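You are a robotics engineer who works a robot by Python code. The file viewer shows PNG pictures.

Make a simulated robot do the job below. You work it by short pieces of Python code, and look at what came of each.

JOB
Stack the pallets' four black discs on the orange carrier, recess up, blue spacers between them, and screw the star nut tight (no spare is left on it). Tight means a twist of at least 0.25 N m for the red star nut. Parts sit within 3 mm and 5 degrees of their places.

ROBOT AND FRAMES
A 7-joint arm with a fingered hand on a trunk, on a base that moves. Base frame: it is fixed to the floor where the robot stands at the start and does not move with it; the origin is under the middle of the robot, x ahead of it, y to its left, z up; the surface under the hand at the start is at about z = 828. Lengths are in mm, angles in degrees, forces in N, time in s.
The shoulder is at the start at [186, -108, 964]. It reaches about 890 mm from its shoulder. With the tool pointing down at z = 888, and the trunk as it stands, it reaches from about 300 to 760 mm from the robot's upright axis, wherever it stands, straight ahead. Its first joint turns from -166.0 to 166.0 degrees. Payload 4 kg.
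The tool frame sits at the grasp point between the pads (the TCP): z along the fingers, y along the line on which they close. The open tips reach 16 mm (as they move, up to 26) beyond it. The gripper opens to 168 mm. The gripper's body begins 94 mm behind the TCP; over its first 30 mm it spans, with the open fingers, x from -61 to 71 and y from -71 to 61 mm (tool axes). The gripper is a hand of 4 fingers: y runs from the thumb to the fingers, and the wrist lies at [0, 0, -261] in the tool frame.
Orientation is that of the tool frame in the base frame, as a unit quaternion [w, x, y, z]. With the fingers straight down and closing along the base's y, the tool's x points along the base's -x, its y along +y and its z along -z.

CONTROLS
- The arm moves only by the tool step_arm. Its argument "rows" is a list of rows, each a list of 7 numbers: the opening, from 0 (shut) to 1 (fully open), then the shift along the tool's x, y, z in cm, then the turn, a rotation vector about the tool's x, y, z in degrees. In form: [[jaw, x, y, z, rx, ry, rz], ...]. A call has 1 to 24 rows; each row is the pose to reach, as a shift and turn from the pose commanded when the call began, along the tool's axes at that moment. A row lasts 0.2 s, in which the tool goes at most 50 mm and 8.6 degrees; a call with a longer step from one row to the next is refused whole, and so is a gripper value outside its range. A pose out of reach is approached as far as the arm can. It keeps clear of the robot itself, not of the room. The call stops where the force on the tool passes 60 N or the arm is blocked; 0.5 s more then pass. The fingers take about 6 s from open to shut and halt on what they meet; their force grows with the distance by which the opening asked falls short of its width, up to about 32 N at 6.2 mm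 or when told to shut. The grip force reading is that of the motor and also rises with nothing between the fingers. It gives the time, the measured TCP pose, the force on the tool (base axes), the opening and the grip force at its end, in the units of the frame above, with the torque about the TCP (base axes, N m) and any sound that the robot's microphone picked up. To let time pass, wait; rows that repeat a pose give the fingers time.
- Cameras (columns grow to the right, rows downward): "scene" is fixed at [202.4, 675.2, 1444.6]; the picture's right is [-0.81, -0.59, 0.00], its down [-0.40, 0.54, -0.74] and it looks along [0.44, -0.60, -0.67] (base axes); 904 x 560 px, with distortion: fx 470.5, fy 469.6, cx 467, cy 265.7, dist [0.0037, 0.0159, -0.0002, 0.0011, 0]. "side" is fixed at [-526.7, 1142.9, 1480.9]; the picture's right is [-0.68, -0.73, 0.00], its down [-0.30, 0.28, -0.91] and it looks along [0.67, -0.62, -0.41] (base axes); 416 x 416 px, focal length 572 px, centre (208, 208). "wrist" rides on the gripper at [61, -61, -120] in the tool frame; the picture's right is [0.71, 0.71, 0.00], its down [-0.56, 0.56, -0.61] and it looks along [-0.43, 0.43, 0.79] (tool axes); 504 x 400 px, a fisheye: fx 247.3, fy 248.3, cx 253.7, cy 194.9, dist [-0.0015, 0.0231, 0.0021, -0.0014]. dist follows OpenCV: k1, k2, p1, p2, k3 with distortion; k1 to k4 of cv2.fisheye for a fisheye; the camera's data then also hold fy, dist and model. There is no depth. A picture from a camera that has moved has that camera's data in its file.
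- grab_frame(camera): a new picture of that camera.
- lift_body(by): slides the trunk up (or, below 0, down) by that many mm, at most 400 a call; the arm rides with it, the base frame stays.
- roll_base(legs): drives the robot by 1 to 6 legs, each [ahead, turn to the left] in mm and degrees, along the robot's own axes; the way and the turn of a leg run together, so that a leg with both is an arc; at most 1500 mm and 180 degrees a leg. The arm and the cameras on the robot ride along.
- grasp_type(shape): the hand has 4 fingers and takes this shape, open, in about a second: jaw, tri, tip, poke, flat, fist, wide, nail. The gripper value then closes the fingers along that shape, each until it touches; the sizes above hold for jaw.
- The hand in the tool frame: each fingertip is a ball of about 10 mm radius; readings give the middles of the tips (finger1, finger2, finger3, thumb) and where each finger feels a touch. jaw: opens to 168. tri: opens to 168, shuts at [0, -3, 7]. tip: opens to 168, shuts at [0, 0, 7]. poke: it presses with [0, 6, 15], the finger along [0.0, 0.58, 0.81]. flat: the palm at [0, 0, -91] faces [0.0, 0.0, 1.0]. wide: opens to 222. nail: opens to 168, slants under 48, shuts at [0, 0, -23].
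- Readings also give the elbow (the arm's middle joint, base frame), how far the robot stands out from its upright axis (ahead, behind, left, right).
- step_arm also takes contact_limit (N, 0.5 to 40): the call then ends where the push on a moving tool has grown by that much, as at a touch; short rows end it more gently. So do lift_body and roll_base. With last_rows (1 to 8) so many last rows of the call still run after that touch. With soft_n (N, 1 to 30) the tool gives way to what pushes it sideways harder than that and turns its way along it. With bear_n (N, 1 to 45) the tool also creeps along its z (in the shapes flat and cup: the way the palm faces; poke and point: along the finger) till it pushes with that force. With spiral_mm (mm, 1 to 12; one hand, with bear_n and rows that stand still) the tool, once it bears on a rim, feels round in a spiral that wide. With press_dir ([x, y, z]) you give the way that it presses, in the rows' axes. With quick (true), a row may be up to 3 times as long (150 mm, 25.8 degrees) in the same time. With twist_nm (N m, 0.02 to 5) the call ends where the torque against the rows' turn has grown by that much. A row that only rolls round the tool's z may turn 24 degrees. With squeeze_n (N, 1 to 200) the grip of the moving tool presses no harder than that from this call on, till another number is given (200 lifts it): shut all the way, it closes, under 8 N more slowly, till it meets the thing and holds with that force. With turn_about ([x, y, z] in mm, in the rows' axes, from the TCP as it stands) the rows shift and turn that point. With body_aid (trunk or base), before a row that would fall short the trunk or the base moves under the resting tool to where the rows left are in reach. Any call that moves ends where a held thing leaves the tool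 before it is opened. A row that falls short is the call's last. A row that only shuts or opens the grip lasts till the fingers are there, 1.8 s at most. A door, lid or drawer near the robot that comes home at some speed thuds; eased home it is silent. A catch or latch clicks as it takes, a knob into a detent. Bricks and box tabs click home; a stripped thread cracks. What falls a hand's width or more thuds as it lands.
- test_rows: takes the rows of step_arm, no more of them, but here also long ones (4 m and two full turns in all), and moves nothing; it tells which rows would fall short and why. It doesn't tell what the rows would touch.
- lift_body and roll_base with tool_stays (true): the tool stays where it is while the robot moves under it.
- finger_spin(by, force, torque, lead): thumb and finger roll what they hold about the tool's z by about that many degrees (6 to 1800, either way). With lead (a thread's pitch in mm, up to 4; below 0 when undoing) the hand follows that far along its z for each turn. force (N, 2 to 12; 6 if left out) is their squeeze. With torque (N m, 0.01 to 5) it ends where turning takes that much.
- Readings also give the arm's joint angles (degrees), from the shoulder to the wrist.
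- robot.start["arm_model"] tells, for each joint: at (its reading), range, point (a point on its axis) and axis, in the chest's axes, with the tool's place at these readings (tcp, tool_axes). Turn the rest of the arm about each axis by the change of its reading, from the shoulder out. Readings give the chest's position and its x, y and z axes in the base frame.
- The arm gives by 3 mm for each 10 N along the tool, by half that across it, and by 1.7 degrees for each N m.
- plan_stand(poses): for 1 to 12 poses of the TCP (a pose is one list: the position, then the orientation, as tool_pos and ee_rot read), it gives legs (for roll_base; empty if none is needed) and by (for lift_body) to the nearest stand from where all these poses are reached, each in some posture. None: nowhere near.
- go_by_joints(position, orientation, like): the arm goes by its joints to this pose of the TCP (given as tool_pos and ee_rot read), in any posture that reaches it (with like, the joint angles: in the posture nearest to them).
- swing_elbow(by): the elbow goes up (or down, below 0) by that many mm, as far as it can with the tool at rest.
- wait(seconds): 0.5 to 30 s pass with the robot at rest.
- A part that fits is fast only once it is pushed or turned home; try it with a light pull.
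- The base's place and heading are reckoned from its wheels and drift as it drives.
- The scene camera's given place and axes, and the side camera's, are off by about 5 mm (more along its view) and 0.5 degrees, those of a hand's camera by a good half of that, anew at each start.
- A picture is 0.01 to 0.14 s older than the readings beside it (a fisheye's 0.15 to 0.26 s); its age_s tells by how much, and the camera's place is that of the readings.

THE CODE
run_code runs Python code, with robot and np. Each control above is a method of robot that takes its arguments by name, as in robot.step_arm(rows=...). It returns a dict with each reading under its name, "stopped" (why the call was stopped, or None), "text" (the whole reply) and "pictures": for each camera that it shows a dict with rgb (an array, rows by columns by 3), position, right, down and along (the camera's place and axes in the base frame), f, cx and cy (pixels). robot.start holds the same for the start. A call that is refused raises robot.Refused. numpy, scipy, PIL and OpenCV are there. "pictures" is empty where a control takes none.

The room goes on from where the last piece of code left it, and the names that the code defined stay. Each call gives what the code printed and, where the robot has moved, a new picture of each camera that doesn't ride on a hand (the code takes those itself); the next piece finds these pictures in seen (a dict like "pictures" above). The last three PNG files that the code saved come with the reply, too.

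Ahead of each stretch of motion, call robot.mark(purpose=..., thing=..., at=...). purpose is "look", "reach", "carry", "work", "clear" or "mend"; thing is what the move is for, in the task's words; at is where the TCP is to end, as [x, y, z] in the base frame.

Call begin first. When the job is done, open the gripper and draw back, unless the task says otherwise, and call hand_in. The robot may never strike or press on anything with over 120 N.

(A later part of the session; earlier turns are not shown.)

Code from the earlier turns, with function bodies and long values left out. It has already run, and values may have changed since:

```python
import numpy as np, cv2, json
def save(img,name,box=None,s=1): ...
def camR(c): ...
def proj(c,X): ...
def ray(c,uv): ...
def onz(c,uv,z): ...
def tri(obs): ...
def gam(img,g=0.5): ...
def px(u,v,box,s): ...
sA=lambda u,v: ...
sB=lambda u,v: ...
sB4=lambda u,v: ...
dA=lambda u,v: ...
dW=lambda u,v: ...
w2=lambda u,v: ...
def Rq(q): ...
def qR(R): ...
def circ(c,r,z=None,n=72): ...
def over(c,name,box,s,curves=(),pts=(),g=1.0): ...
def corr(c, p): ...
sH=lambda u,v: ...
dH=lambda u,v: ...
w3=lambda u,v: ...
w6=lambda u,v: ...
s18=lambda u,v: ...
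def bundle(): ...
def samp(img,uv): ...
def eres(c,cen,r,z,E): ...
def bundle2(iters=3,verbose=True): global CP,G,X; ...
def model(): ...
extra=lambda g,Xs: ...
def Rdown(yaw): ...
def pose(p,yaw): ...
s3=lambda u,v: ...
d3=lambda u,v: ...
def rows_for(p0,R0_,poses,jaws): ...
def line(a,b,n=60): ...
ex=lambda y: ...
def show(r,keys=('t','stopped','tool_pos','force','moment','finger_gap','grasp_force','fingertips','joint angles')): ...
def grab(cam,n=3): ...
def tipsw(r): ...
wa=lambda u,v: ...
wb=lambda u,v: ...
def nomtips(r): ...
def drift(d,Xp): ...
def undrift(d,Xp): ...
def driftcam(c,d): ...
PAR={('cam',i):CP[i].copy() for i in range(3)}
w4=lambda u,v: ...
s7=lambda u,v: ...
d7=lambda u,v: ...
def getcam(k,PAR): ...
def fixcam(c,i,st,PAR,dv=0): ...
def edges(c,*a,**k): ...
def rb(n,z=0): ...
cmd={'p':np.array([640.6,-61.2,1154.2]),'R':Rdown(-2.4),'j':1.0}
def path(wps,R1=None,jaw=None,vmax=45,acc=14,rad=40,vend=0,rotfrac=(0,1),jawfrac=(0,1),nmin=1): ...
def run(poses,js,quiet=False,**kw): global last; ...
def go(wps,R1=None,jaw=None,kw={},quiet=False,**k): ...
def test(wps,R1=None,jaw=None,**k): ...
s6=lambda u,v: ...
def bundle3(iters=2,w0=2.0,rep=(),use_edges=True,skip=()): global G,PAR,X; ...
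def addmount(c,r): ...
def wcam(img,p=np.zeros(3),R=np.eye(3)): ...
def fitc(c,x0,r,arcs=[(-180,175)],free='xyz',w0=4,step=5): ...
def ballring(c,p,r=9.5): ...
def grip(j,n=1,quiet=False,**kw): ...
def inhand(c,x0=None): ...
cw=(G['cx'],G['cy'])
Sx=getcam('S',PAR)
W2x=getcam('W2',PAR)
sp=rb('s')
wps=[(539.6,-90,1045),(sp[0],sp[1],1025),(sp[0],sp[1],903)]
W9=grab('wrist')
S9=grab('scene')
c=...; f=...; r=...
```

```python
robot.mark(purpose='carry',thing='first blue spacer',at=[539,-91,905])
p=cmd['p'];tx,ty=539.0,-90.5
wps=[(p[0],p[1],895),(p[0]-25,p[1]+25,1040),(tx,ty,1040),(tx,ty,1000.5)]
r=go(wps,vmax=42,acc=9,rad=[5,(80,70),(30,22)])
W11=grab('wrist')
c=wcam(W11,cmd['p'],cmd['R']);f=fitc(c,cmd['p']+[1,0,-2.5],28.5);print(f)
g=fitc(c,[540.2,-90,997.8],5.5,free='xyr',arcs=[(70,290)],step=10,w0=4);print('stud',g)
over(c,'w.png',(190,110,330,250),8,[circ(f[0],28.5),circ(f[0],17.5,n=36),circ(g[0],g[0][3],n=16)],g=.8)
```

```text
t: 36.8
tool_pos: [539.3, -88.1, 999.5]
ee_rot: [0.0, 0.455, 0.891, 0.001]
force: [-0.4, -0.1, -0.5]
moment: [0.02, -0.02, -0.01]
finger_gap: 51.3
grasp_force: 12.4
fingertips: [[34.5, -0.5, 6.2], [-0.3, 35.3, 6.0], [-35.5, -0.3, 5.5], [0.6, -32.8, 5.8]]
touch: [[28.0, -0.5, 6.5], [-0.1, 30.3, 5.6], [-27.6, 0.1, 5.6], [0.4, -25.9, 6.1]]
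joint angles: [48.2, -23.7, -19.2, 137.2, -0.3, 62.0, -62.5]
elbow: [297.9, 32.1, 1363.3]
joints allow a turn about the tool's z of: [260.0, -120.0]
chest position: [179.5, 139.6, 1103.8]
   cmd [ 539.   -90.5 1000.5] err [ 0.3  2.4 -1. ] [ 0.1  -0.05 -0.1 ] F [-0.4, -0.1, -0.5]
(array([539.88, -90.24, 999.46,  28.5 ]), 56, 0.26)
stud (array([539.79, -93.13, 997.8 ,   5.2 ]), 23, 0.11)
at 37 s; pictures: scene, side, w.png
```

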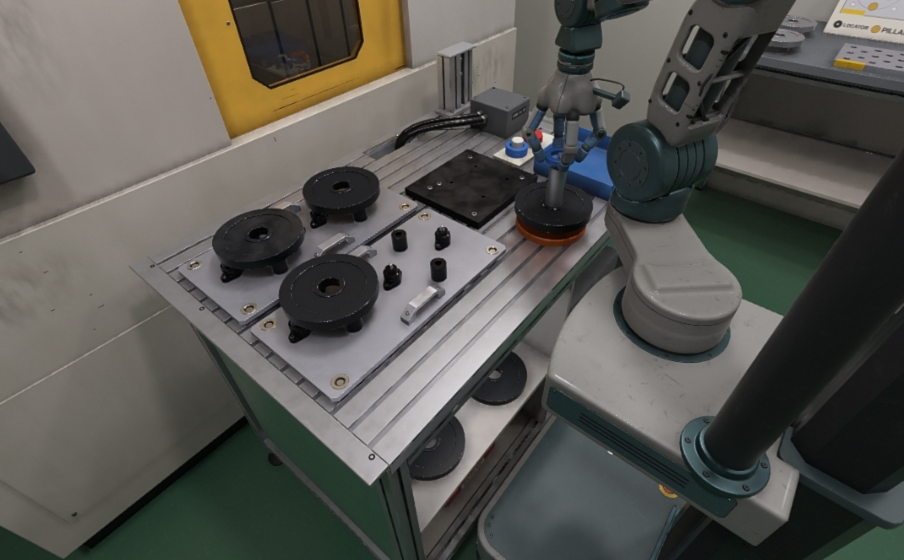

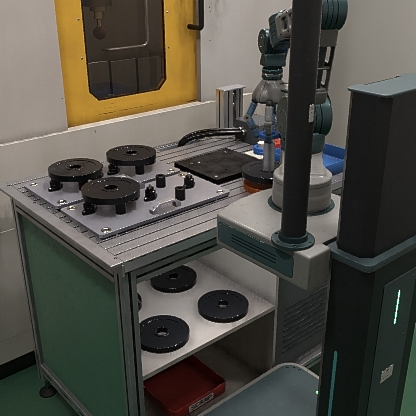

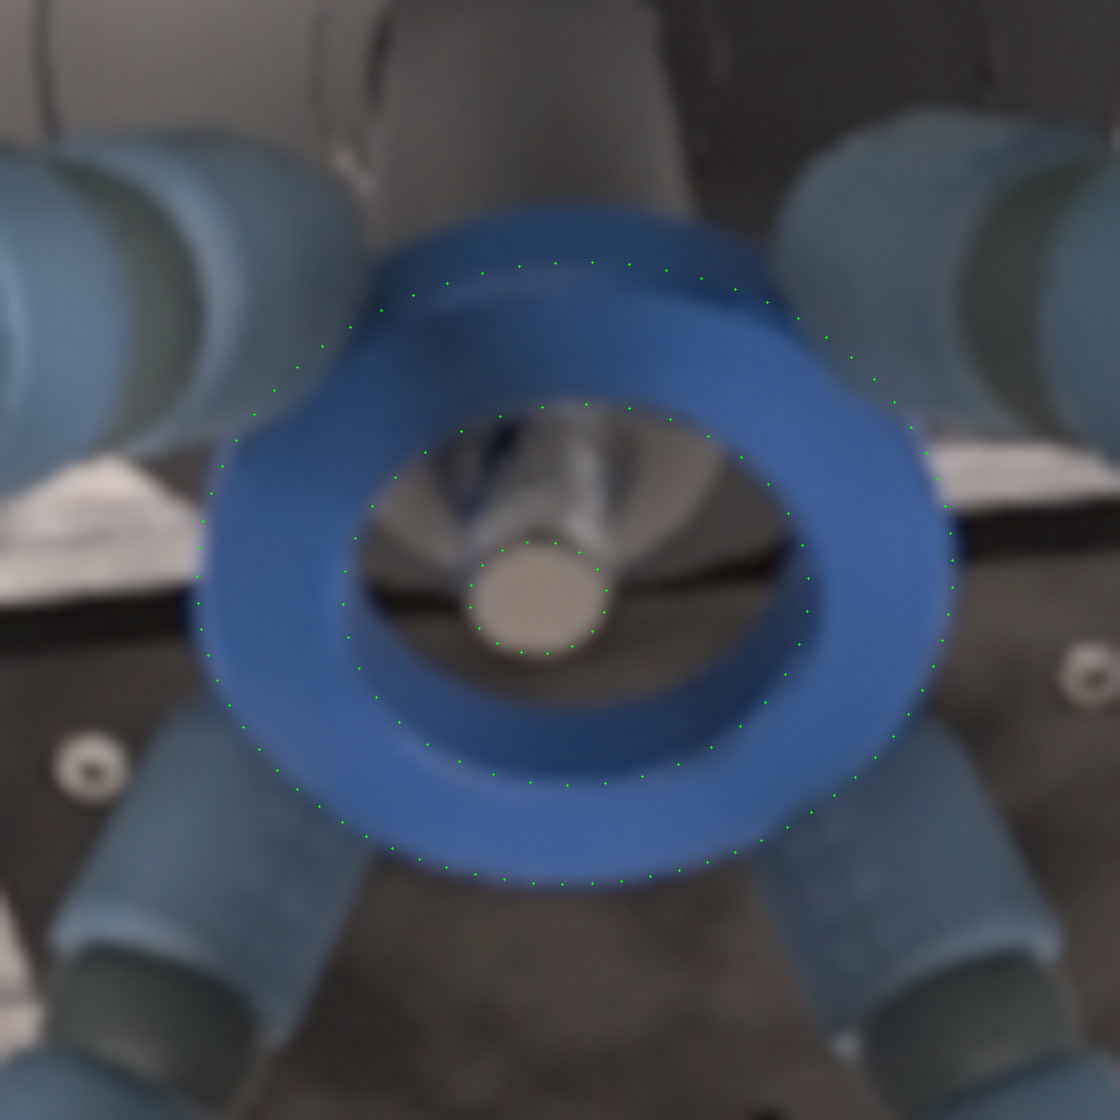

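```python
tx,ty=538.6,-93.3
r=go([(tx,ty,992),(tx,ty,905.5)],vmax=10,acc=4,rad=2,kw=dict(contact_limit=6))
W12=grab('wrist');S12=grab('scene')
save(gam(W12['rgb'],.7),'w.png',(120,40,400,320),4)
```

```text
STOPPED stopped in row 4: the force on the tool changed by as much as was asked; the commanded pose now lies on the row's line, as far along as the tool got
t: 38.5
tool_pos: [539.3, -92.6, 983.4]
ee_rot: [0.0, 0.455, 0.891, 0.001]
force: [-0.9, 0.2, -0.3]
moment: [-0.03, 0.02, 0.01]
finger_gap: 51.3
grasp_force: 11.8
fingertips: [[34.5, -0.5, 6.2], [-0.3, 35.3, 6.0], [-35.5, -0.3, 5.5], [0.6, -32.8, 5.8]]
touch: [[28.1, -0.4, 5.3], [-0.1, 29.9, 6.1], [-28.5, 1.0, 4.7], [-0.4, -25.2, 6.1]]
joint angles: [48.5, -23.5, -17.2, 138.9, -0.3, 58.1, -63.2]
elbow: [306.9, 27.1, 1366.4]
joints allow a turn about the tool's z of: [270.0, -120.0]
chest position: [179.6, 139.6, 1103.8]
stopped in row 4: the force on the tool changed by as much as was asked; the commanded pose now lies on the row's line, as far along as the tool got
   cmd [539.3 -92.6 983.4] err [0. 0. 0.] [ 0.1  -0.05 -0.1 ] F [-0.9, 0.2, -0.3]
at 39 s; pictures: scene, side, w.png
```

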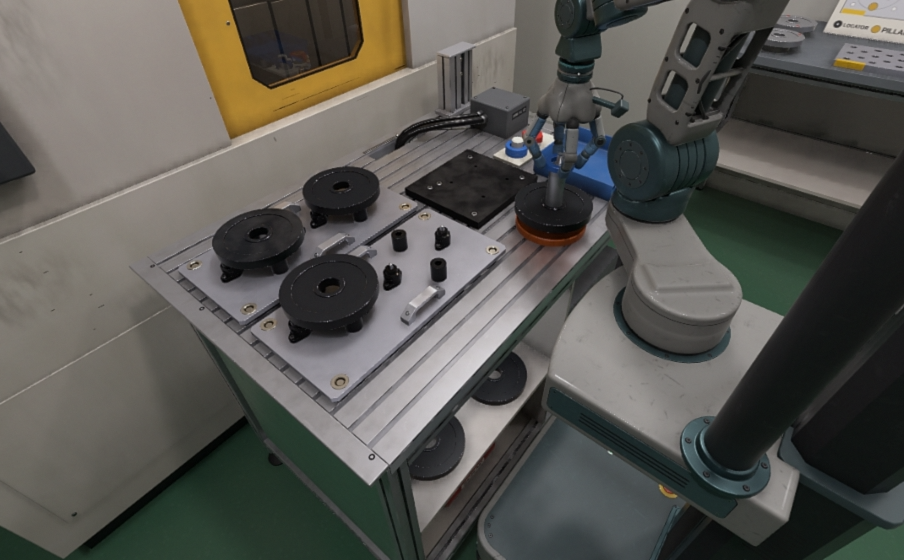

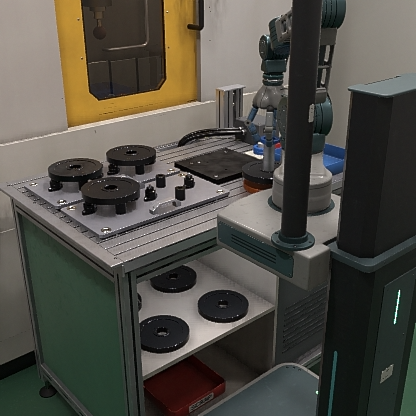

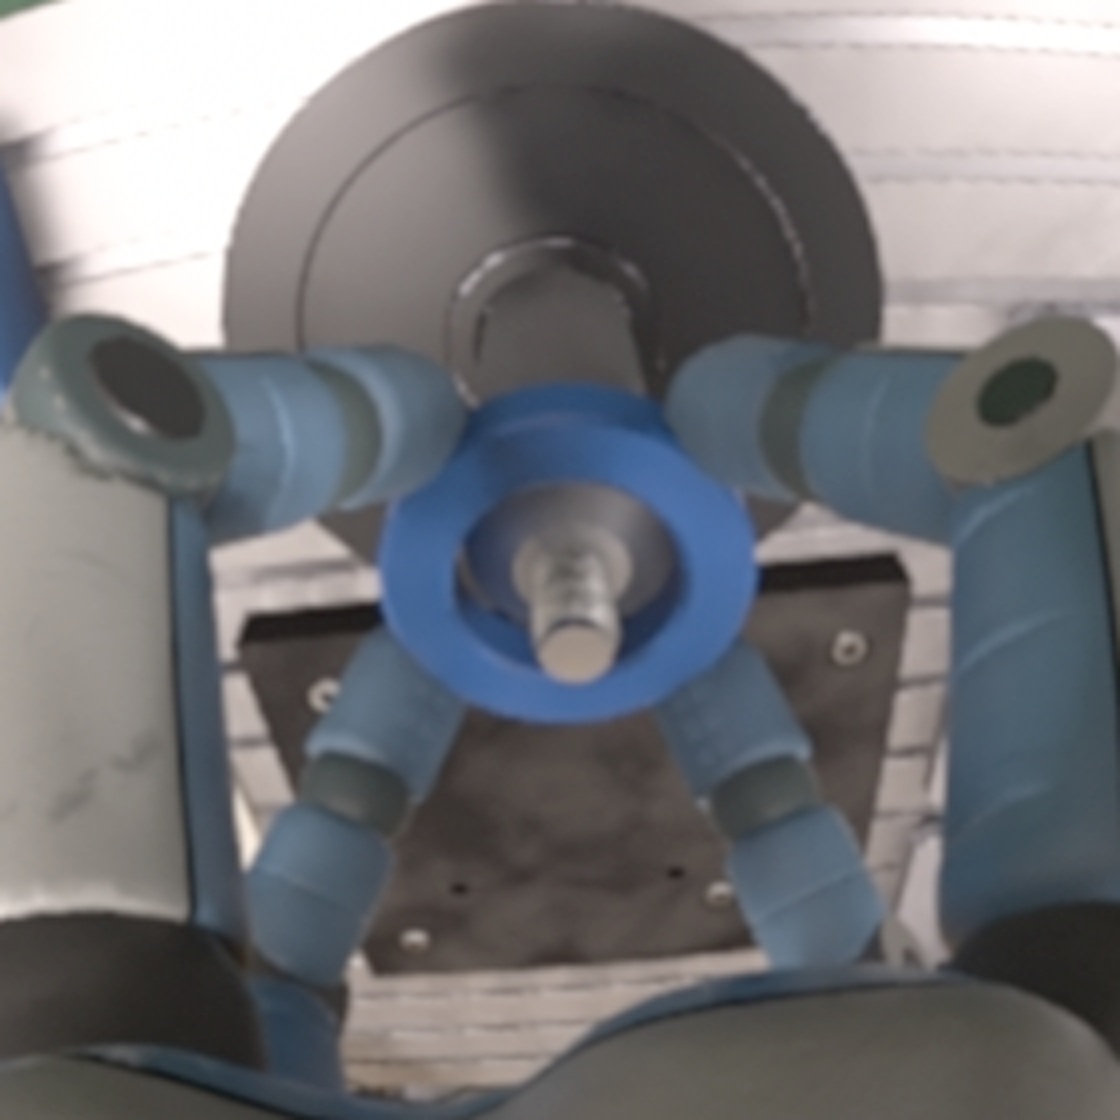

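```python
cmd['p']=np.array([538.6,-93.3,984.0])
c=wcam(W12,cmd['p'],cmd['R']);f=fitc(c,cmd['p']+[1,0,-2.5],28.5,arcs=[(70,115),(155,205),(245,290)],step=3);print(f)
print('bottom',fitc(c,list(f[0][:2])+[f[0][2]-11],28.5,free='z',arcs=[(-22,22)],step=3))
g=fitc(c,[540.2,-93,997.8],5.2,free='xy',arcs=[(70,290)],step=10,w0=4);print('stud',g)
print('disc',fitc(c,[540,-93,885],79.6,arcs=[(-85,85)]))
over(c,'w.png',(205,120,320,235),10,[circ(f[0],28.5),circ(f[0],17.5,n=36),circ(g[0],g[0][3],n=16),circ(g[0],17,970.6,n=36)],g=.8)
c=wcam(W11,np.array([539,-90.5,1000.5]),cmd['R']);print(fitc(c,[540,-90,998],28.5,arcs=[(70,115),(155,205),(245,290)],step=3),'disc',fitc(c,[540,-93,885],79.6,arcs=[(-85,85)]))
```

```text
(array([538.92, -93.  , 983.61,  28.5 ]), 48, 0.11)
bottom (array([538.92, -93.  , 974.92,  28.5 ]), 15, 0.21)
stud (array([540.81, -92.53, 997.8 ,   5.2 ]), 22, 0.11)
disc (array([540.01, -93.37, 885.24,  79.6 ]), 34, 0.11)
(array([ 539.27,  -90.27, 1000.16,   28.5 ]), 49, 0.2) disc (array([540.12, -94.07, 883.71,  79.6 ]), 35, 0.11)
at 39 s; pictures: w.png
```

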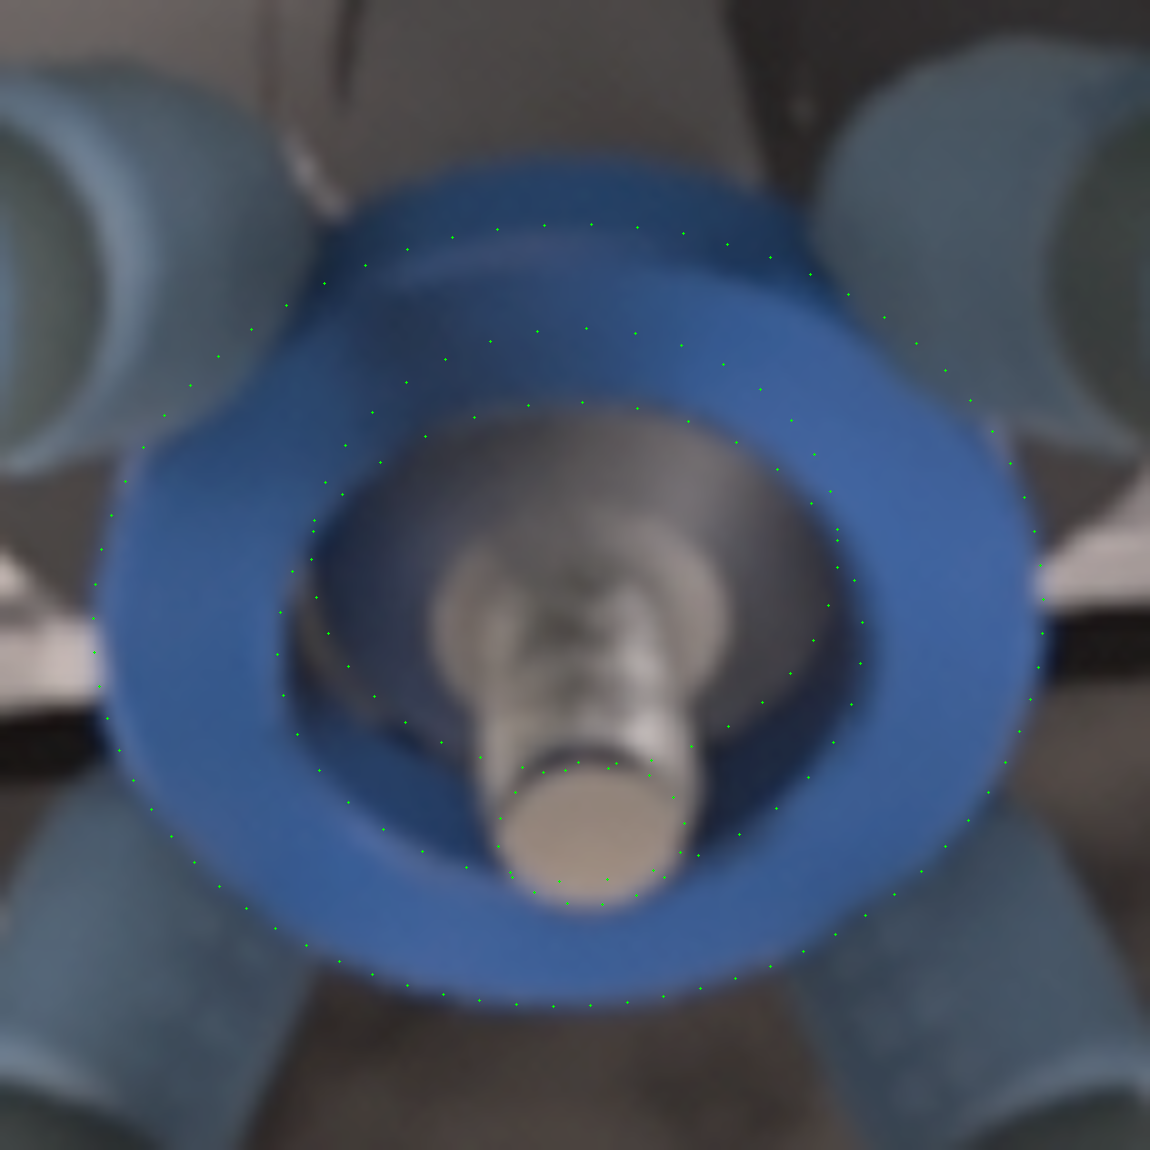

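```python
def down(xy,zs,jaw=None,**kw):
    j=cmd['j'] if jaw is None else jaw
    r=run([(np.array([xy[0],xy[1],z],float),cmd['R']) for z in zs],[j]*len(zs),**kw)
    if r['stopped']: cmd['p']=np.array([xy[0],xy[1],r['tool_pos'][2]+0.4])
    return r
tx,ty=538.7,-93.0
r=down((tx,ty),[982.5,981,979.5,977,973,967,960,952,944,936,928,920,914,909.5,907,905.5],contact_limit=10)
W12=grab('wrist');S12=grab('scene')
save(gam(W12['rgb'],.7),'w.png',(120,40,400,320),4)
```

```text
t: 43.0
tool_pos: [539.7, -92.7, 904.5]
ee_rot: [0.001, 0.454, 0.891, 0.001]
force: [1.9, 1.3, 0.8]
moment: [-0.01, 0.0, 0.04]
finger_gap: 50.5
grasp_force: 12.0
fingertips: [[34.5, -0.5, 6.2], [-0.4, 37.6, 5.9], [-35.5, -0.3, 5.5], [-0.1, -33.3, 7.3]]
touch: [[28.3, 0.5, 5.9], [-0.4, 30.5, 6.1], [-27.5, 0.3, 6.0], [0.1, -25.7, 7.1]]
joint angles: [48.1, -22.7, -4.9, 146.8, -0.3, 38.0, -63.7]
elbow: [355.6, -1.1, 1366.4]
joints allow a turn about the tool's z of: [230.0, -120.0]
chest position: [179.5, 139.8, 1103.8]
   cmd [538.7 -93.  905.5] err [ 1.   0.3 -1. ] [ 0.05 -0.15 -0.  ] F [1.9, 1.3, 0.8]
at 43 s; pictures: scene, side, w.png
```

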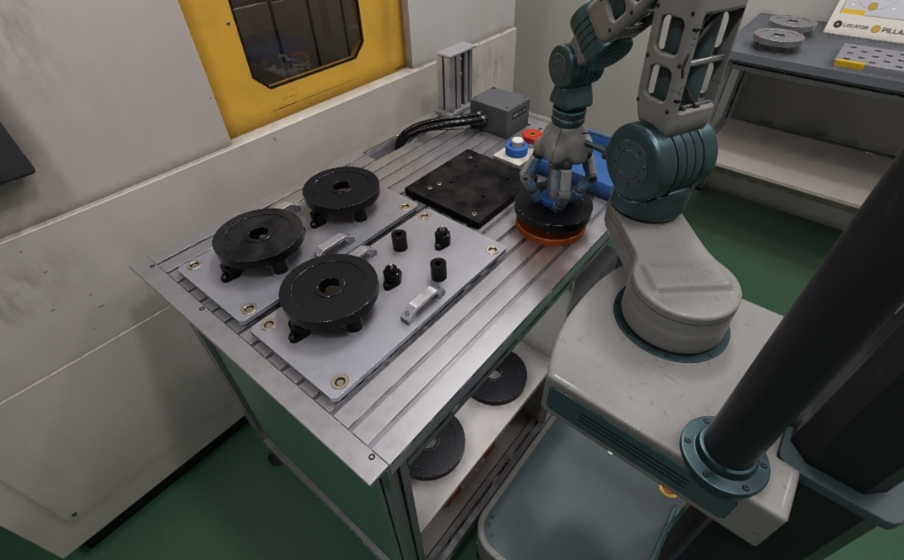

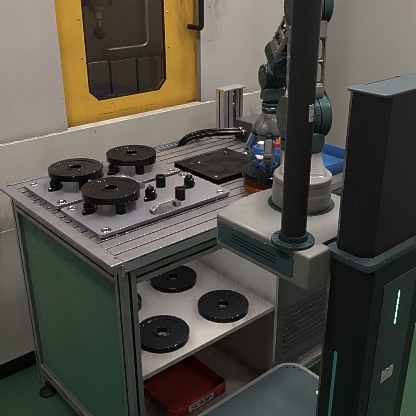

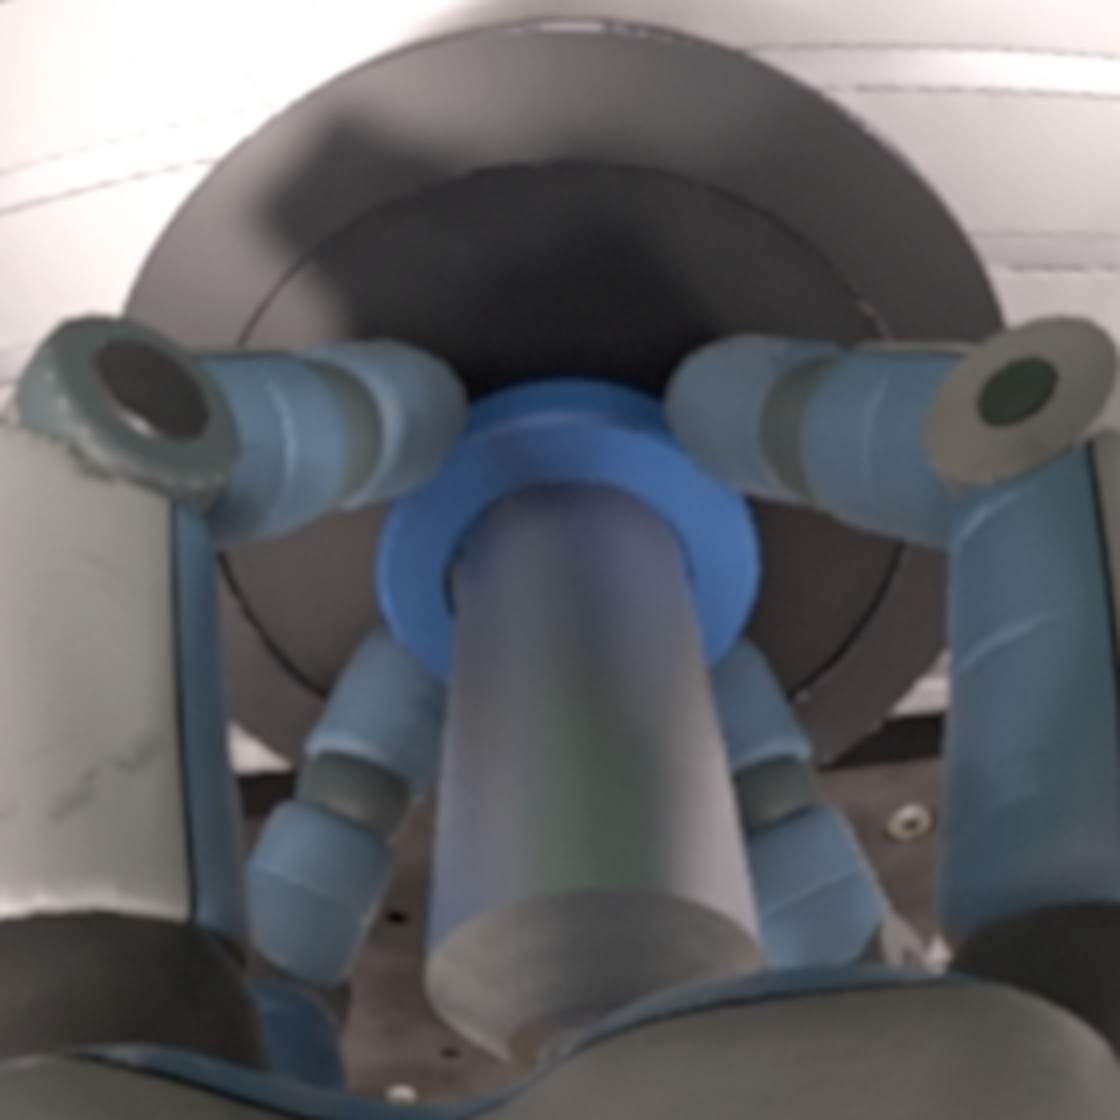

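```python
robot.mark(purpose='clear',thing='first blue spacer',at=[539,-93,1035])
r=grip(0.48,1,quiet=True);print(r['finger_gap'])
W13=grab('wrist');c=wcam(W13,cmd['p'],cmd['R']);f=fitc(c,[540,-93,897],28.7,arcs=[(-115,-60),(60,115)],step=3,free='yz');print(f)
d=rb('d2')
if f[0][2]<899.5:
    robot.mark(purpose='reach',thing='second black disc',at=[d[0],d[1],901])
    wps=[(539,-92.5,1045),(d[0],d[1],1035),(d[0],d[1],938)]
    r=go(wps,jaw=1,rad=[(25,60),(130,75)],vmax=46,acc=13,jawfrac=(0,.85),kw=dict(squeeze_n=200))
    W14=grab('wrist');S14=grab('scene')
    c=wcam(W14,cmd['p'],cmd['R']);f=fitc(c,[d[0],d[1],900],79.6);print(f)
    over(c,'w.png',(100,10,420,270),4,[circ(f[0],79.6)],g=.6)
    over(fixcam(S14,0,None,PAR),'a.png',(490,140,630,260),8,[circ(cw,28.7,896.2,36)],g=.6)
```

```text
cmd [538.7 -93.  905.5] err [-1.6  0.  -1.2] [ 0.1  -0.05 -0.1 ] F [-0.4, -0.3, 0.3]
80.4
(array([540.  , -91.6 , 900.85,  28.7 ]), 38, 0.12)
at 44 s; pictures: scene, side
```

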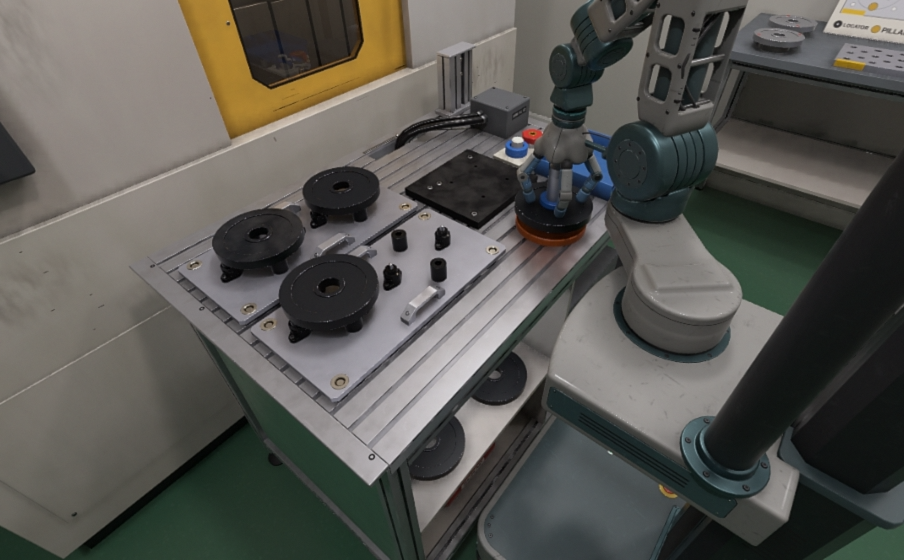

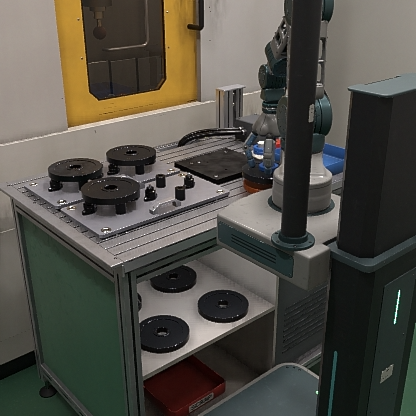

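```python
W13=grab('wrist');c=wcam(W13,cmd['p'],cmd['R'])
fd=fitc(c,[540,-92,885],79.6,arcs=[(-45,45),(110,150),(210,250)]);print(fd)
print(fitc(c,[fd[0][0],fd[0][1],897],29.3,arcs=[(-115,-60),(60,115)],step=3,free='yr'))
c12=wcam(W12,cmd['p'],cmd['R']);print('before',fitc(c12,[540,-93,903],28.7,arcs=[(-115,-70),(70,115)],step=3,free='yz'))
over(c,'w.png',(190,100,330,240),8,[circ(fd[0],29.3,fd[0][2]+11.2),circ(fd[0],29.3)],g=.7)
over(fixcam(grab('scene'),0,None,PAR),'a.png',(505,160,605,250),11,[circ(cw,29.3,896.2,36),circ(cw,29.3,885,36)],g=.6)
```

```text
(array([541.91, -92.13, 886.85,  79.6 ]), 29, 0.2)
(array([541.91, -91.63, 897.  ,  29.38]), 37, 0.31)
before (array([540.  , -92.75, 904.51,  28.7 ]), 30, 0.21)
at 44 s; pictures: w.png, a.png
```

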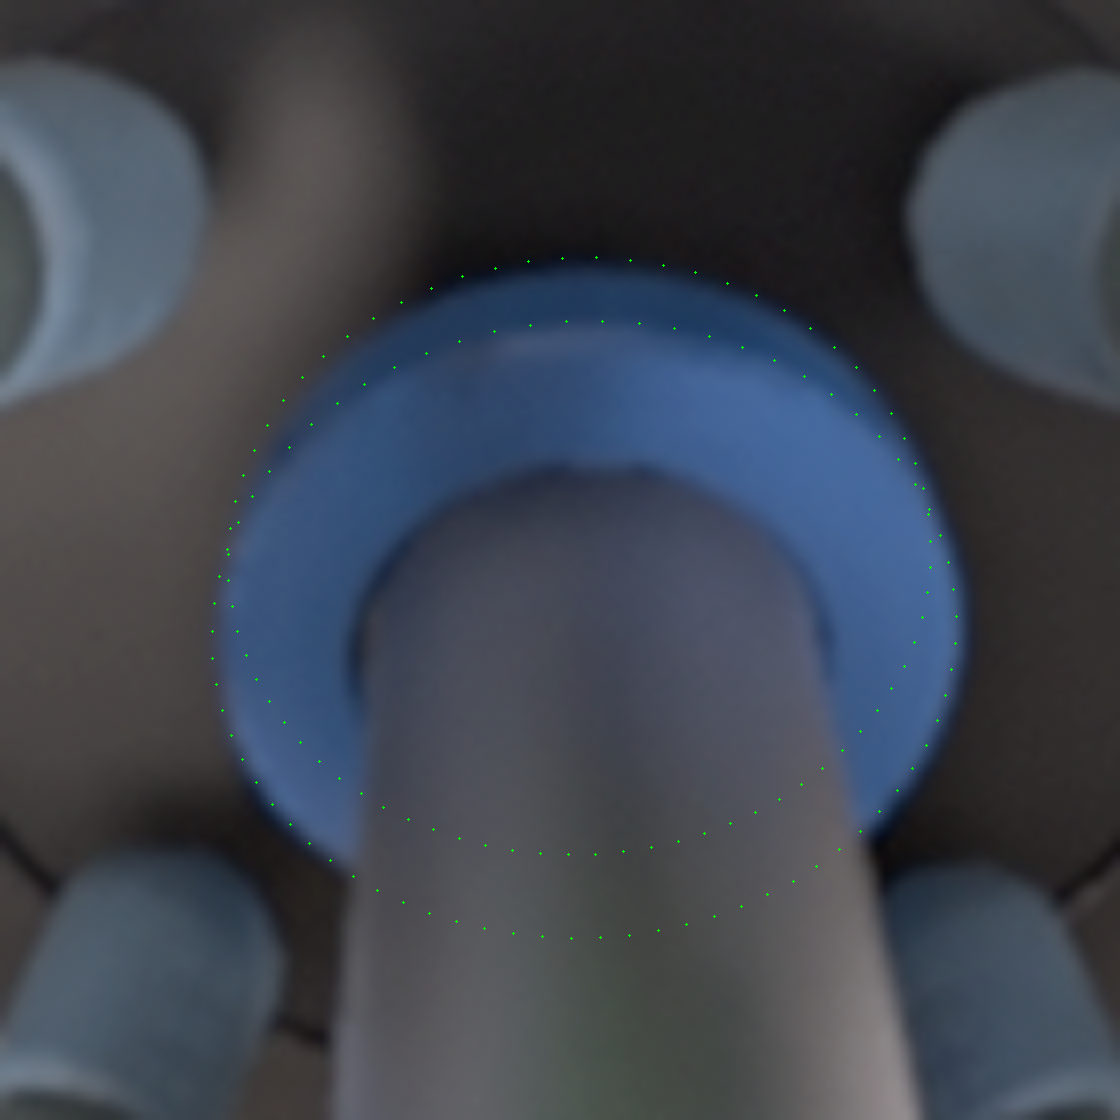

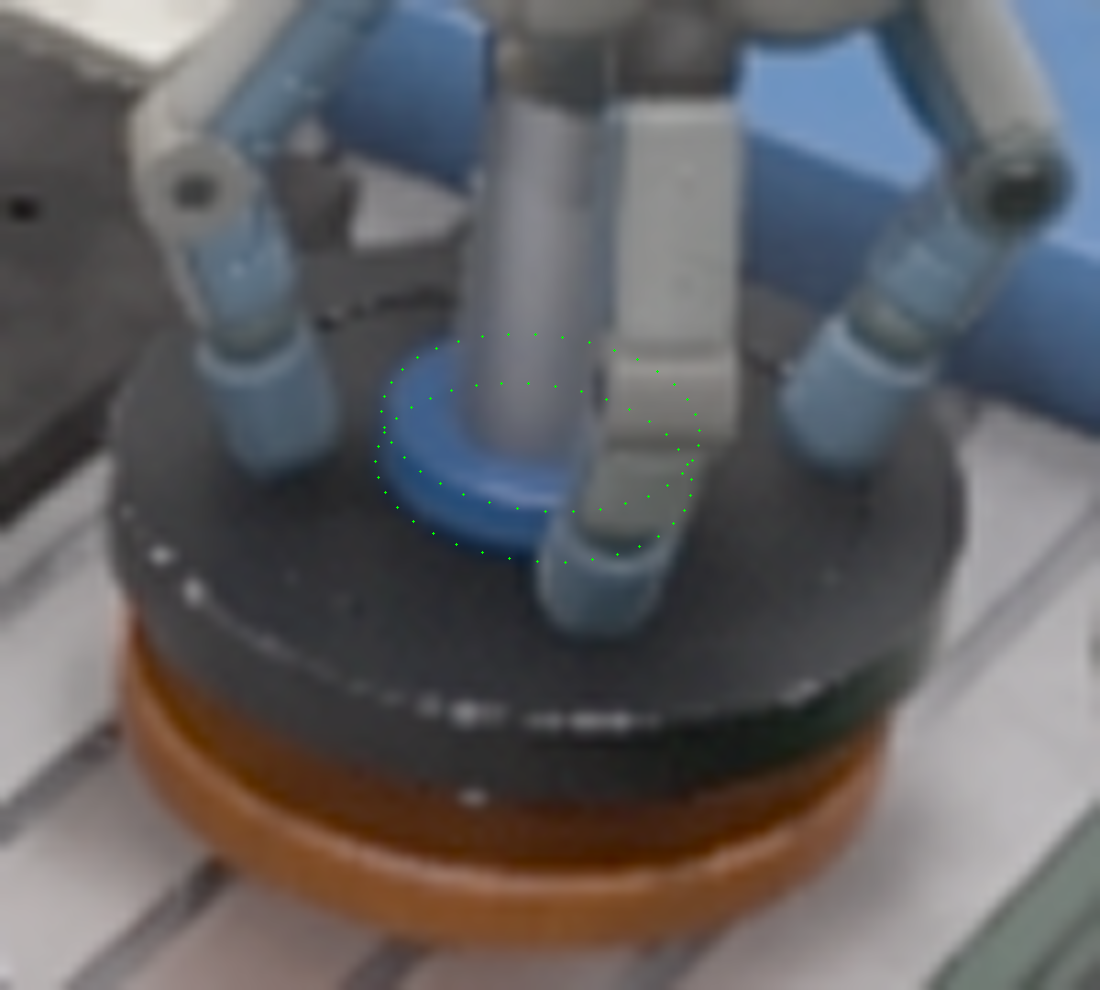

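```python
robot.mark(purpose='reach',thing='second black disc',at=[d[0],d[1],901])
wps=[(539,-92.5,1045),(d[0],d[1],1035),(d[0],d[1],938)]
r=go(wps,jaw=1,rad=[(25,60),(130,75)],vmax=46,acc=13,jawfrac=(0,.85),kw=dict(squeeze_n=200))
W14=grab('wrist');S14=grab('scene')
c=wcam(W14,cmd['p'],cmd['R']);f=fitc(c,[d[0],d[1],900],79.6);print(f)
over(c,'w.png',(100,10,420,270),4,[circ(f[0],79.6)],g=.6)
```

```text
t: 48.2
tool_pos: [719.8, 353.8, 938.5]
ee_rot: [0.0, 0.455, 0.891, 0.001]
force: [0.2, -0.8, 0.2]
moment: [0.0, -0.01, 0.02]
finger_gap: 168.0
grasp_force: 0.1
fingertips: [[92.9, 0.1, 6.9], [-0.2, 93.3, 6.9], [-93.9, -0.2, 7.7], [0.4, -93.8, 6.5]]
joint angles: [-10.2, -23.9, 19.2, 107.1, 0.0, 53.6, -4.2]
elbow: [505.5, 221.9, 1340.3]
joints allow a turn about the tool's z of: [190.0, -170.0]
chest position: [179.4, 139.8, 1103.8]
   cmd [719.6 354.7 938. ] err [ 0.2 -0.9  0.5] [ 0.1  -0.05 -0.1 ] F [0.2, -0.8, 0.2]
(array([718.82, 354.2 , 898.47,  79.6 ]), 68, 0.11)
at 48 s; pictures: scene, side, w.png
```

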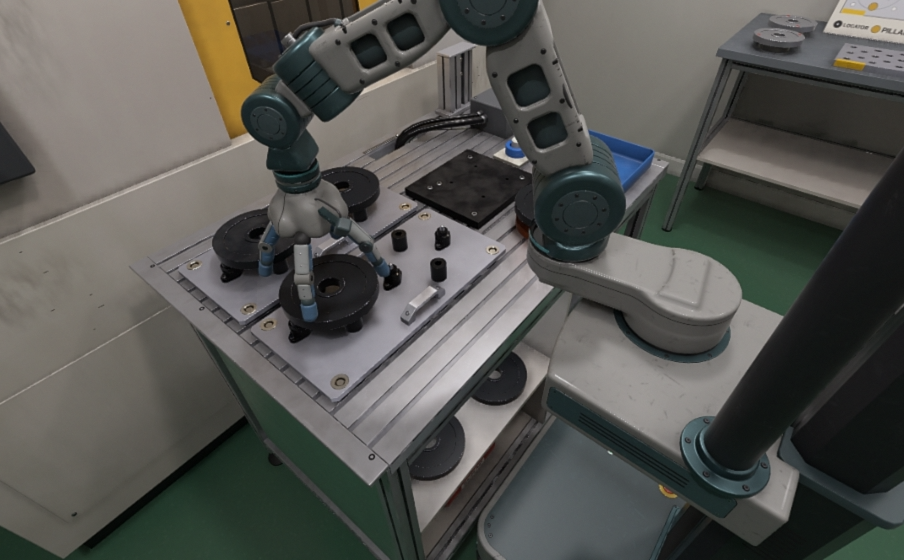

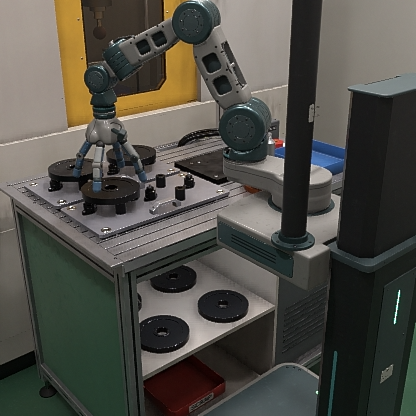

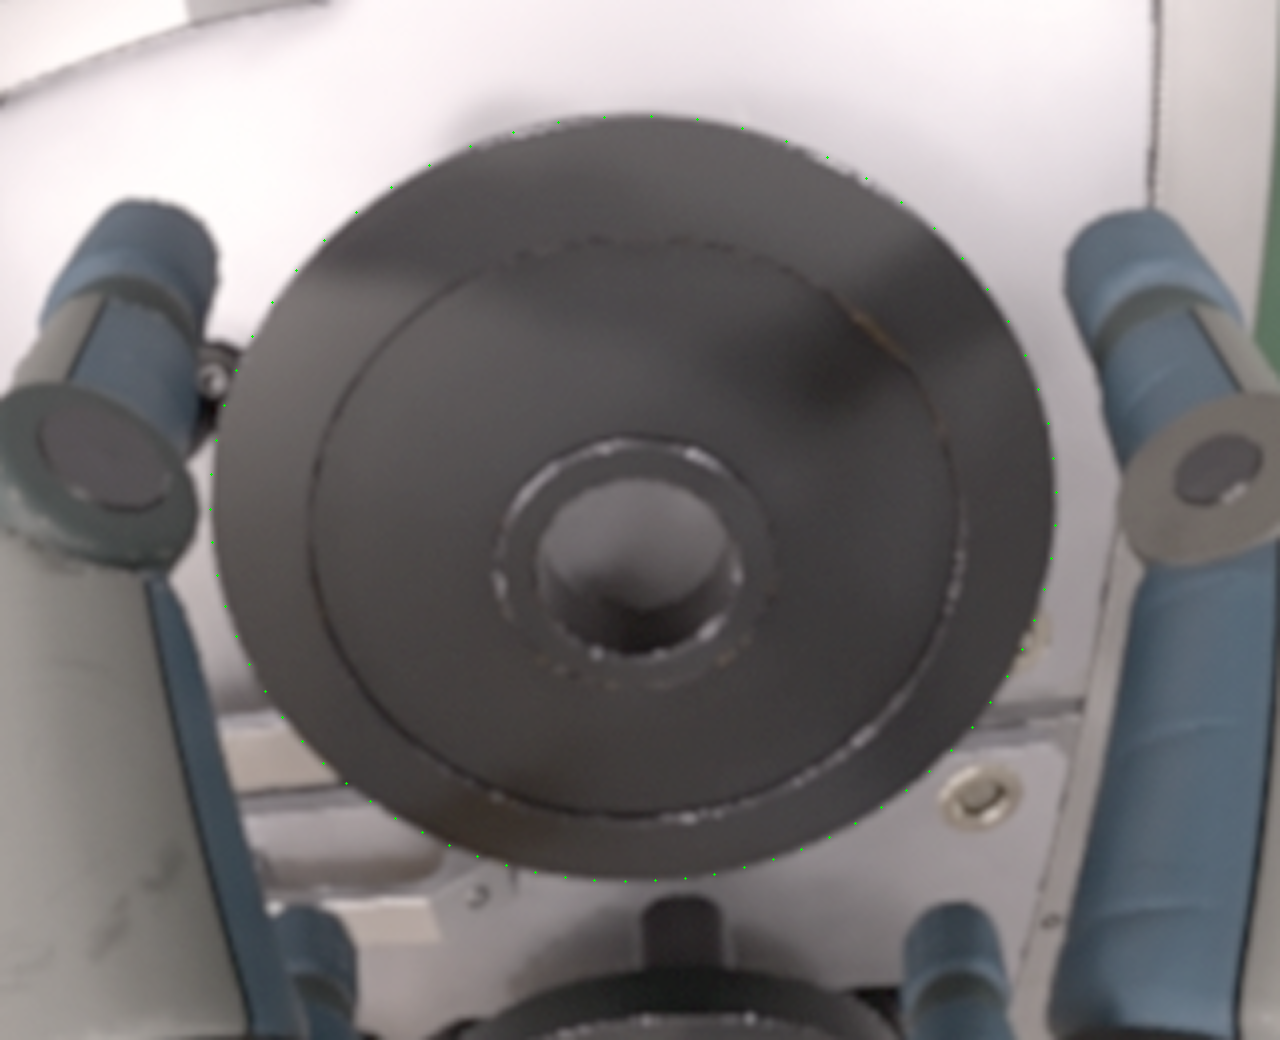

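```python
def at_stud(R,arcs,name='w.png',dz=-2):
    Wn=grab('wrist');c=wcam(Wn,cmd['p'],cmd['R'])
    f=fitc(c,cmd['p']+[1,0,dz],R,arcs=arcs,step=3)
    g=fitc(c,[cmd['p'][0]+1,cmd['p'][1],997.8],5.2,free='xy',arcs=[(70,290)],step=10,w0=5)
    print('part',f,'stud',g,'diff',np.round(g[0][:2]-f[0][:2],1))
    over(c,name,(190,110,330,250),8,[circ(f[0],R),circ(f[0],17.9,n=36),circ(g[0],g[0][3],n=16)],g=.7)
    return Wn,f[0],g[0]
DARC=[(-30,30),(125,142),(160,200)];SARC=[(70,115),(155,205),(245,290)]
r=go([(718.3,354.8,899.5)],vmax=16,acc=8,quiet=True)
assert not r['stopped'] and abs(r['force'][2])<4
r=grip(0,2)
assert len(r['touch'])==4 and 156<r['finger_gap']<162
robot.mark(purpose='carry',thing='second black disc',at=[540,-91,917])
p=cmd['p'];tx,ty=539.6,-91.0
wps=[(p[0],p[1],935),(p[0]-15,p[1]-40,1045),(tx,ty,1045),(tx,ty,1000)]
r=go(wps,vmax=40,acc=7,rad=[8,(55,130),(35,22)])
W15,f,g=at_stud(79.6,DARC)
```

```text
cmd [718.3 354.8 899.5] err [-0.4  0.6 -0.6] [ 0.1  -0.05 -0.1 ] F [-0.1, -0.1, -0.3]
t: 50.8
tool_pos: [718.3, 355.7, 899.1]
ee_rot: [0.001, 0.455, 0.89, 0.002]
force: [-0.7, 0.6, 3.4]
mean force: [-0.2, 0.07, 1.2]
moment: [0.04, -0.06, -0.06]
finger_gap: 160.0
grasp_force: 31.7
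fingertips: [[87.5, 0.7, 7.8], [0.0, 88.0, 7.6], [-87.1, -0.4, 7.6], [0.1, -86.5, 7.9]]
touch: [[79.9, -0.5, -0.2], [-0.1, 80.7, 0.8], [-80.7, 0.0, 0.2], [-0.3, -78.8, -0.2]]
joint angles: [-10.1, -24.2, 23.3, 110.0, 0.0, 46.5, -3.9]
elbow: [519.8, 230.6, 1327.5]
joints allow a turn about the tool's z of: [190.0, -170.0]
chest position: [179.2, 139.7, 1103.8]
   cmd [718.3 354.8 899.5] err [ 0.   0.9 -0.4] [ 0.15 -0.21 -0.16] F [-0.7, 0.6, 3.4]
t: 55.5
tool_pos: [541.4, -91.9, 998.6]
ee_rot: [-0.001, 0.455, 0.891, 0.001]
force: [-0.7, -0.5, -9.3]
moment: [0.02, -0.03, -0.01]
finger_gap: 160.0
grasp_force: 32.5
fingertips: [[87.5, 0.7, 7.8], [0.0, 88.0, 7.6], [-87.1, -0.4, 7.6], [0.1, -86.5, 7.9]]
touch: [[80.6, 0.6, 0.9], [-0.4, 79.5, 1.2], [-79.4, -0.3, 1.2], [-0.2, -79.2, -0.5]]
joint angles: [47.8, -22.7, -18.4, 136.7, -0.3, 61.6, -63.2]
elbow: [303.3, 32.2, 1363.8]
joints allow a turn about the tool's z of: [260.0, -120.0]
chest position: [179.7, 139.4, 1104.2]
   cmd [ 539.6  -91.  1000. ] err [ 1.8 -0.9 -1.4] [ 0.15  0.05 -0.1 ] F [-0.7, -0.5, -9.3]
part (array([540.98, -91.33, 997.76,  79.6 ]), 34, 0.35) stud (array([540.16, -90.89, 997.8 ,   5.2 ]), 23, 0.1) diff [-0.8  0.4]
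at 55 s; pictures: scene, side, w.png
```

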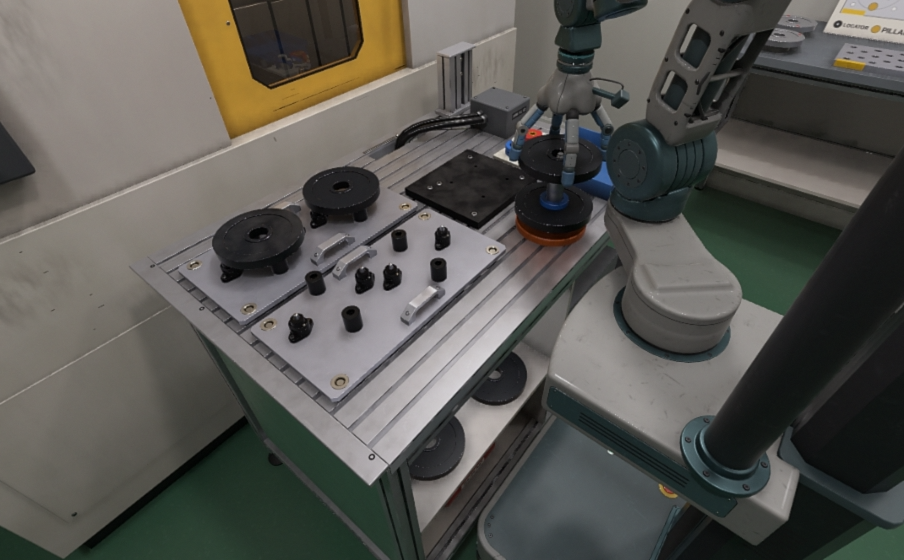

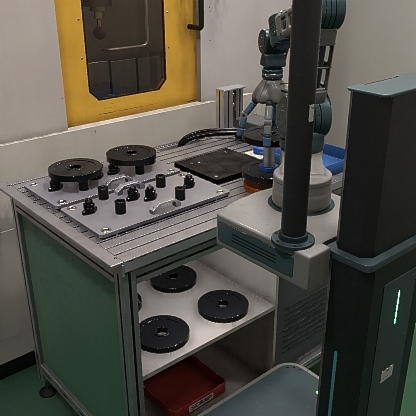

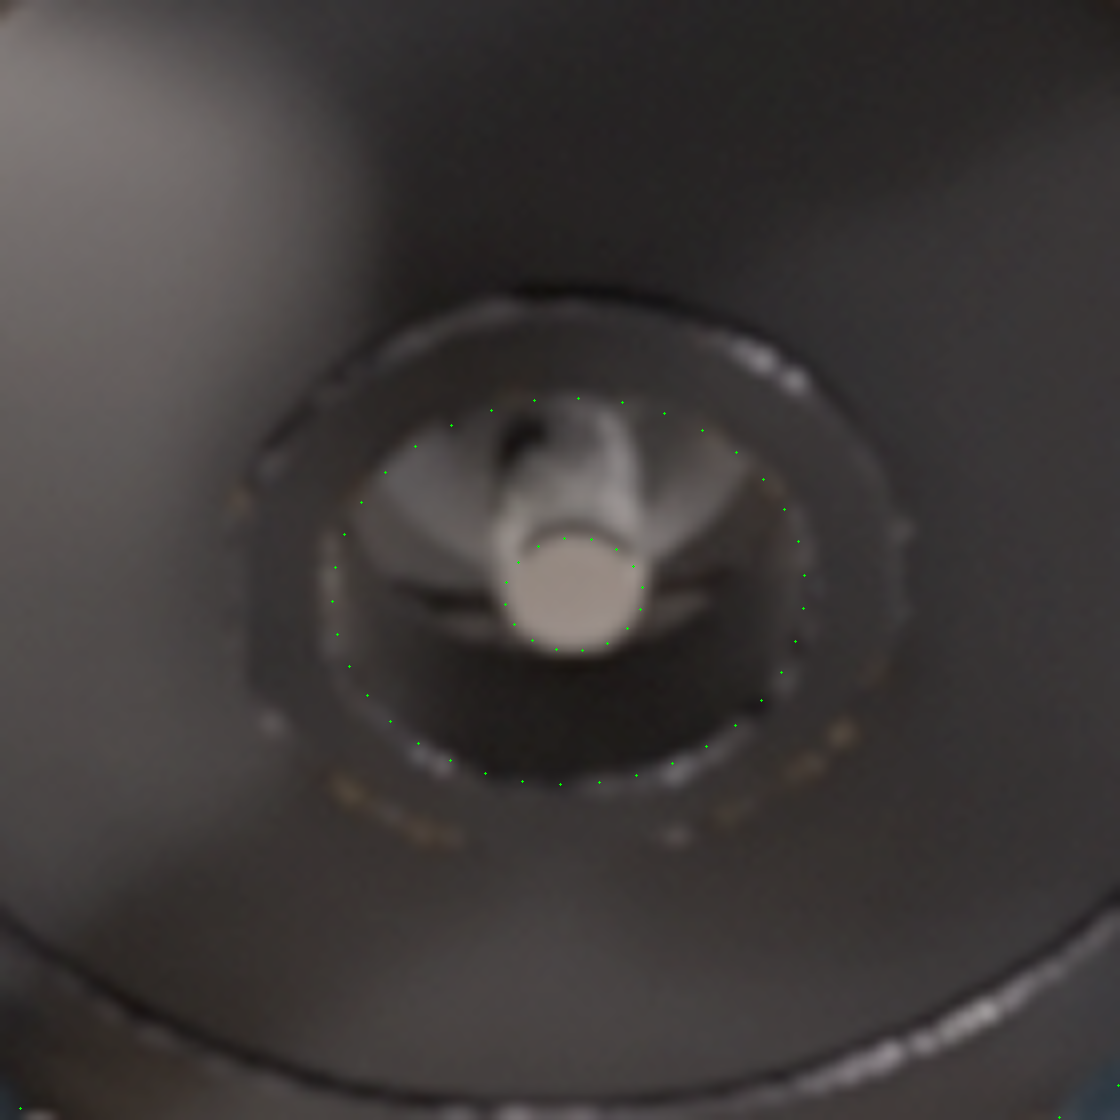

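```python
tx,ty=539.5,-90.9
r=down((tx,ty),[997,994,991.5,989,986,981,974,966,958,950,942,934,927,922,919.5,918,916.5,915,913.5,912],contact_limit=9)
W16=grab('wrist');c,f=inhand(W16)
over(fixcam(grab('scene'),0,None,PAR),'a.png',(495,140,615,250),9,[circ(cw,79.6,915.2),circ(cw,79.6,896.2)],g=.6)
```

```text
STOPPED stopped in row 19: the force on the tool changed by as much as was asked; the commanded pose now lies on the row's line, as far along as the tool got
t: 60.5
tool_pos: [541.0, -90.7, 918.9]
ee_rot: [0.0, 0.455, 0.891, 0.001]
force: [-0.7, 0.2, -6.5]
moment: [-0.01, 0.01, -0.06]
finger_gap: 160.1
grasp_force: 31.8
fingertips: [[87.5, 0.7, 7.8], [0.0, 88.0, 7.6], [-87.1, -0.4, 7.6], [0.1, -86.5, 7.9]]
touch: [[81.1, 0.1, 1.0], [0.0, 80.0, 0.8], [-80.0, -0.1, 0.5], [0.5, -79.0, 0.3]]
joint angles: [47.4, -22.1, -7.6, 145.8, -0.2, 41.8, -63.4]
elbow: [346.7, 9.9, 1366.4]
joints allow a turn about the tool's z of: [250.0, -120.0]
chest position: [179.7, 139.4, 1104.1]
stopped in row 19: the force on the tool changed by as much as was asked; the commanded pose now lies on the row's line, as far along as the tool got
   cmd [541.  -90.7 918.9] err [0. 0. 0.] [ 0.1  -0.05 -0.1 ] F [-0.7, 0.2, -6.5]
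disc in hand (base axes) (array([-1.15,  1.32,  0.86, 79.6 ]), 16, 0.32)
at 60 s; pictures: scene, side, a.png
```

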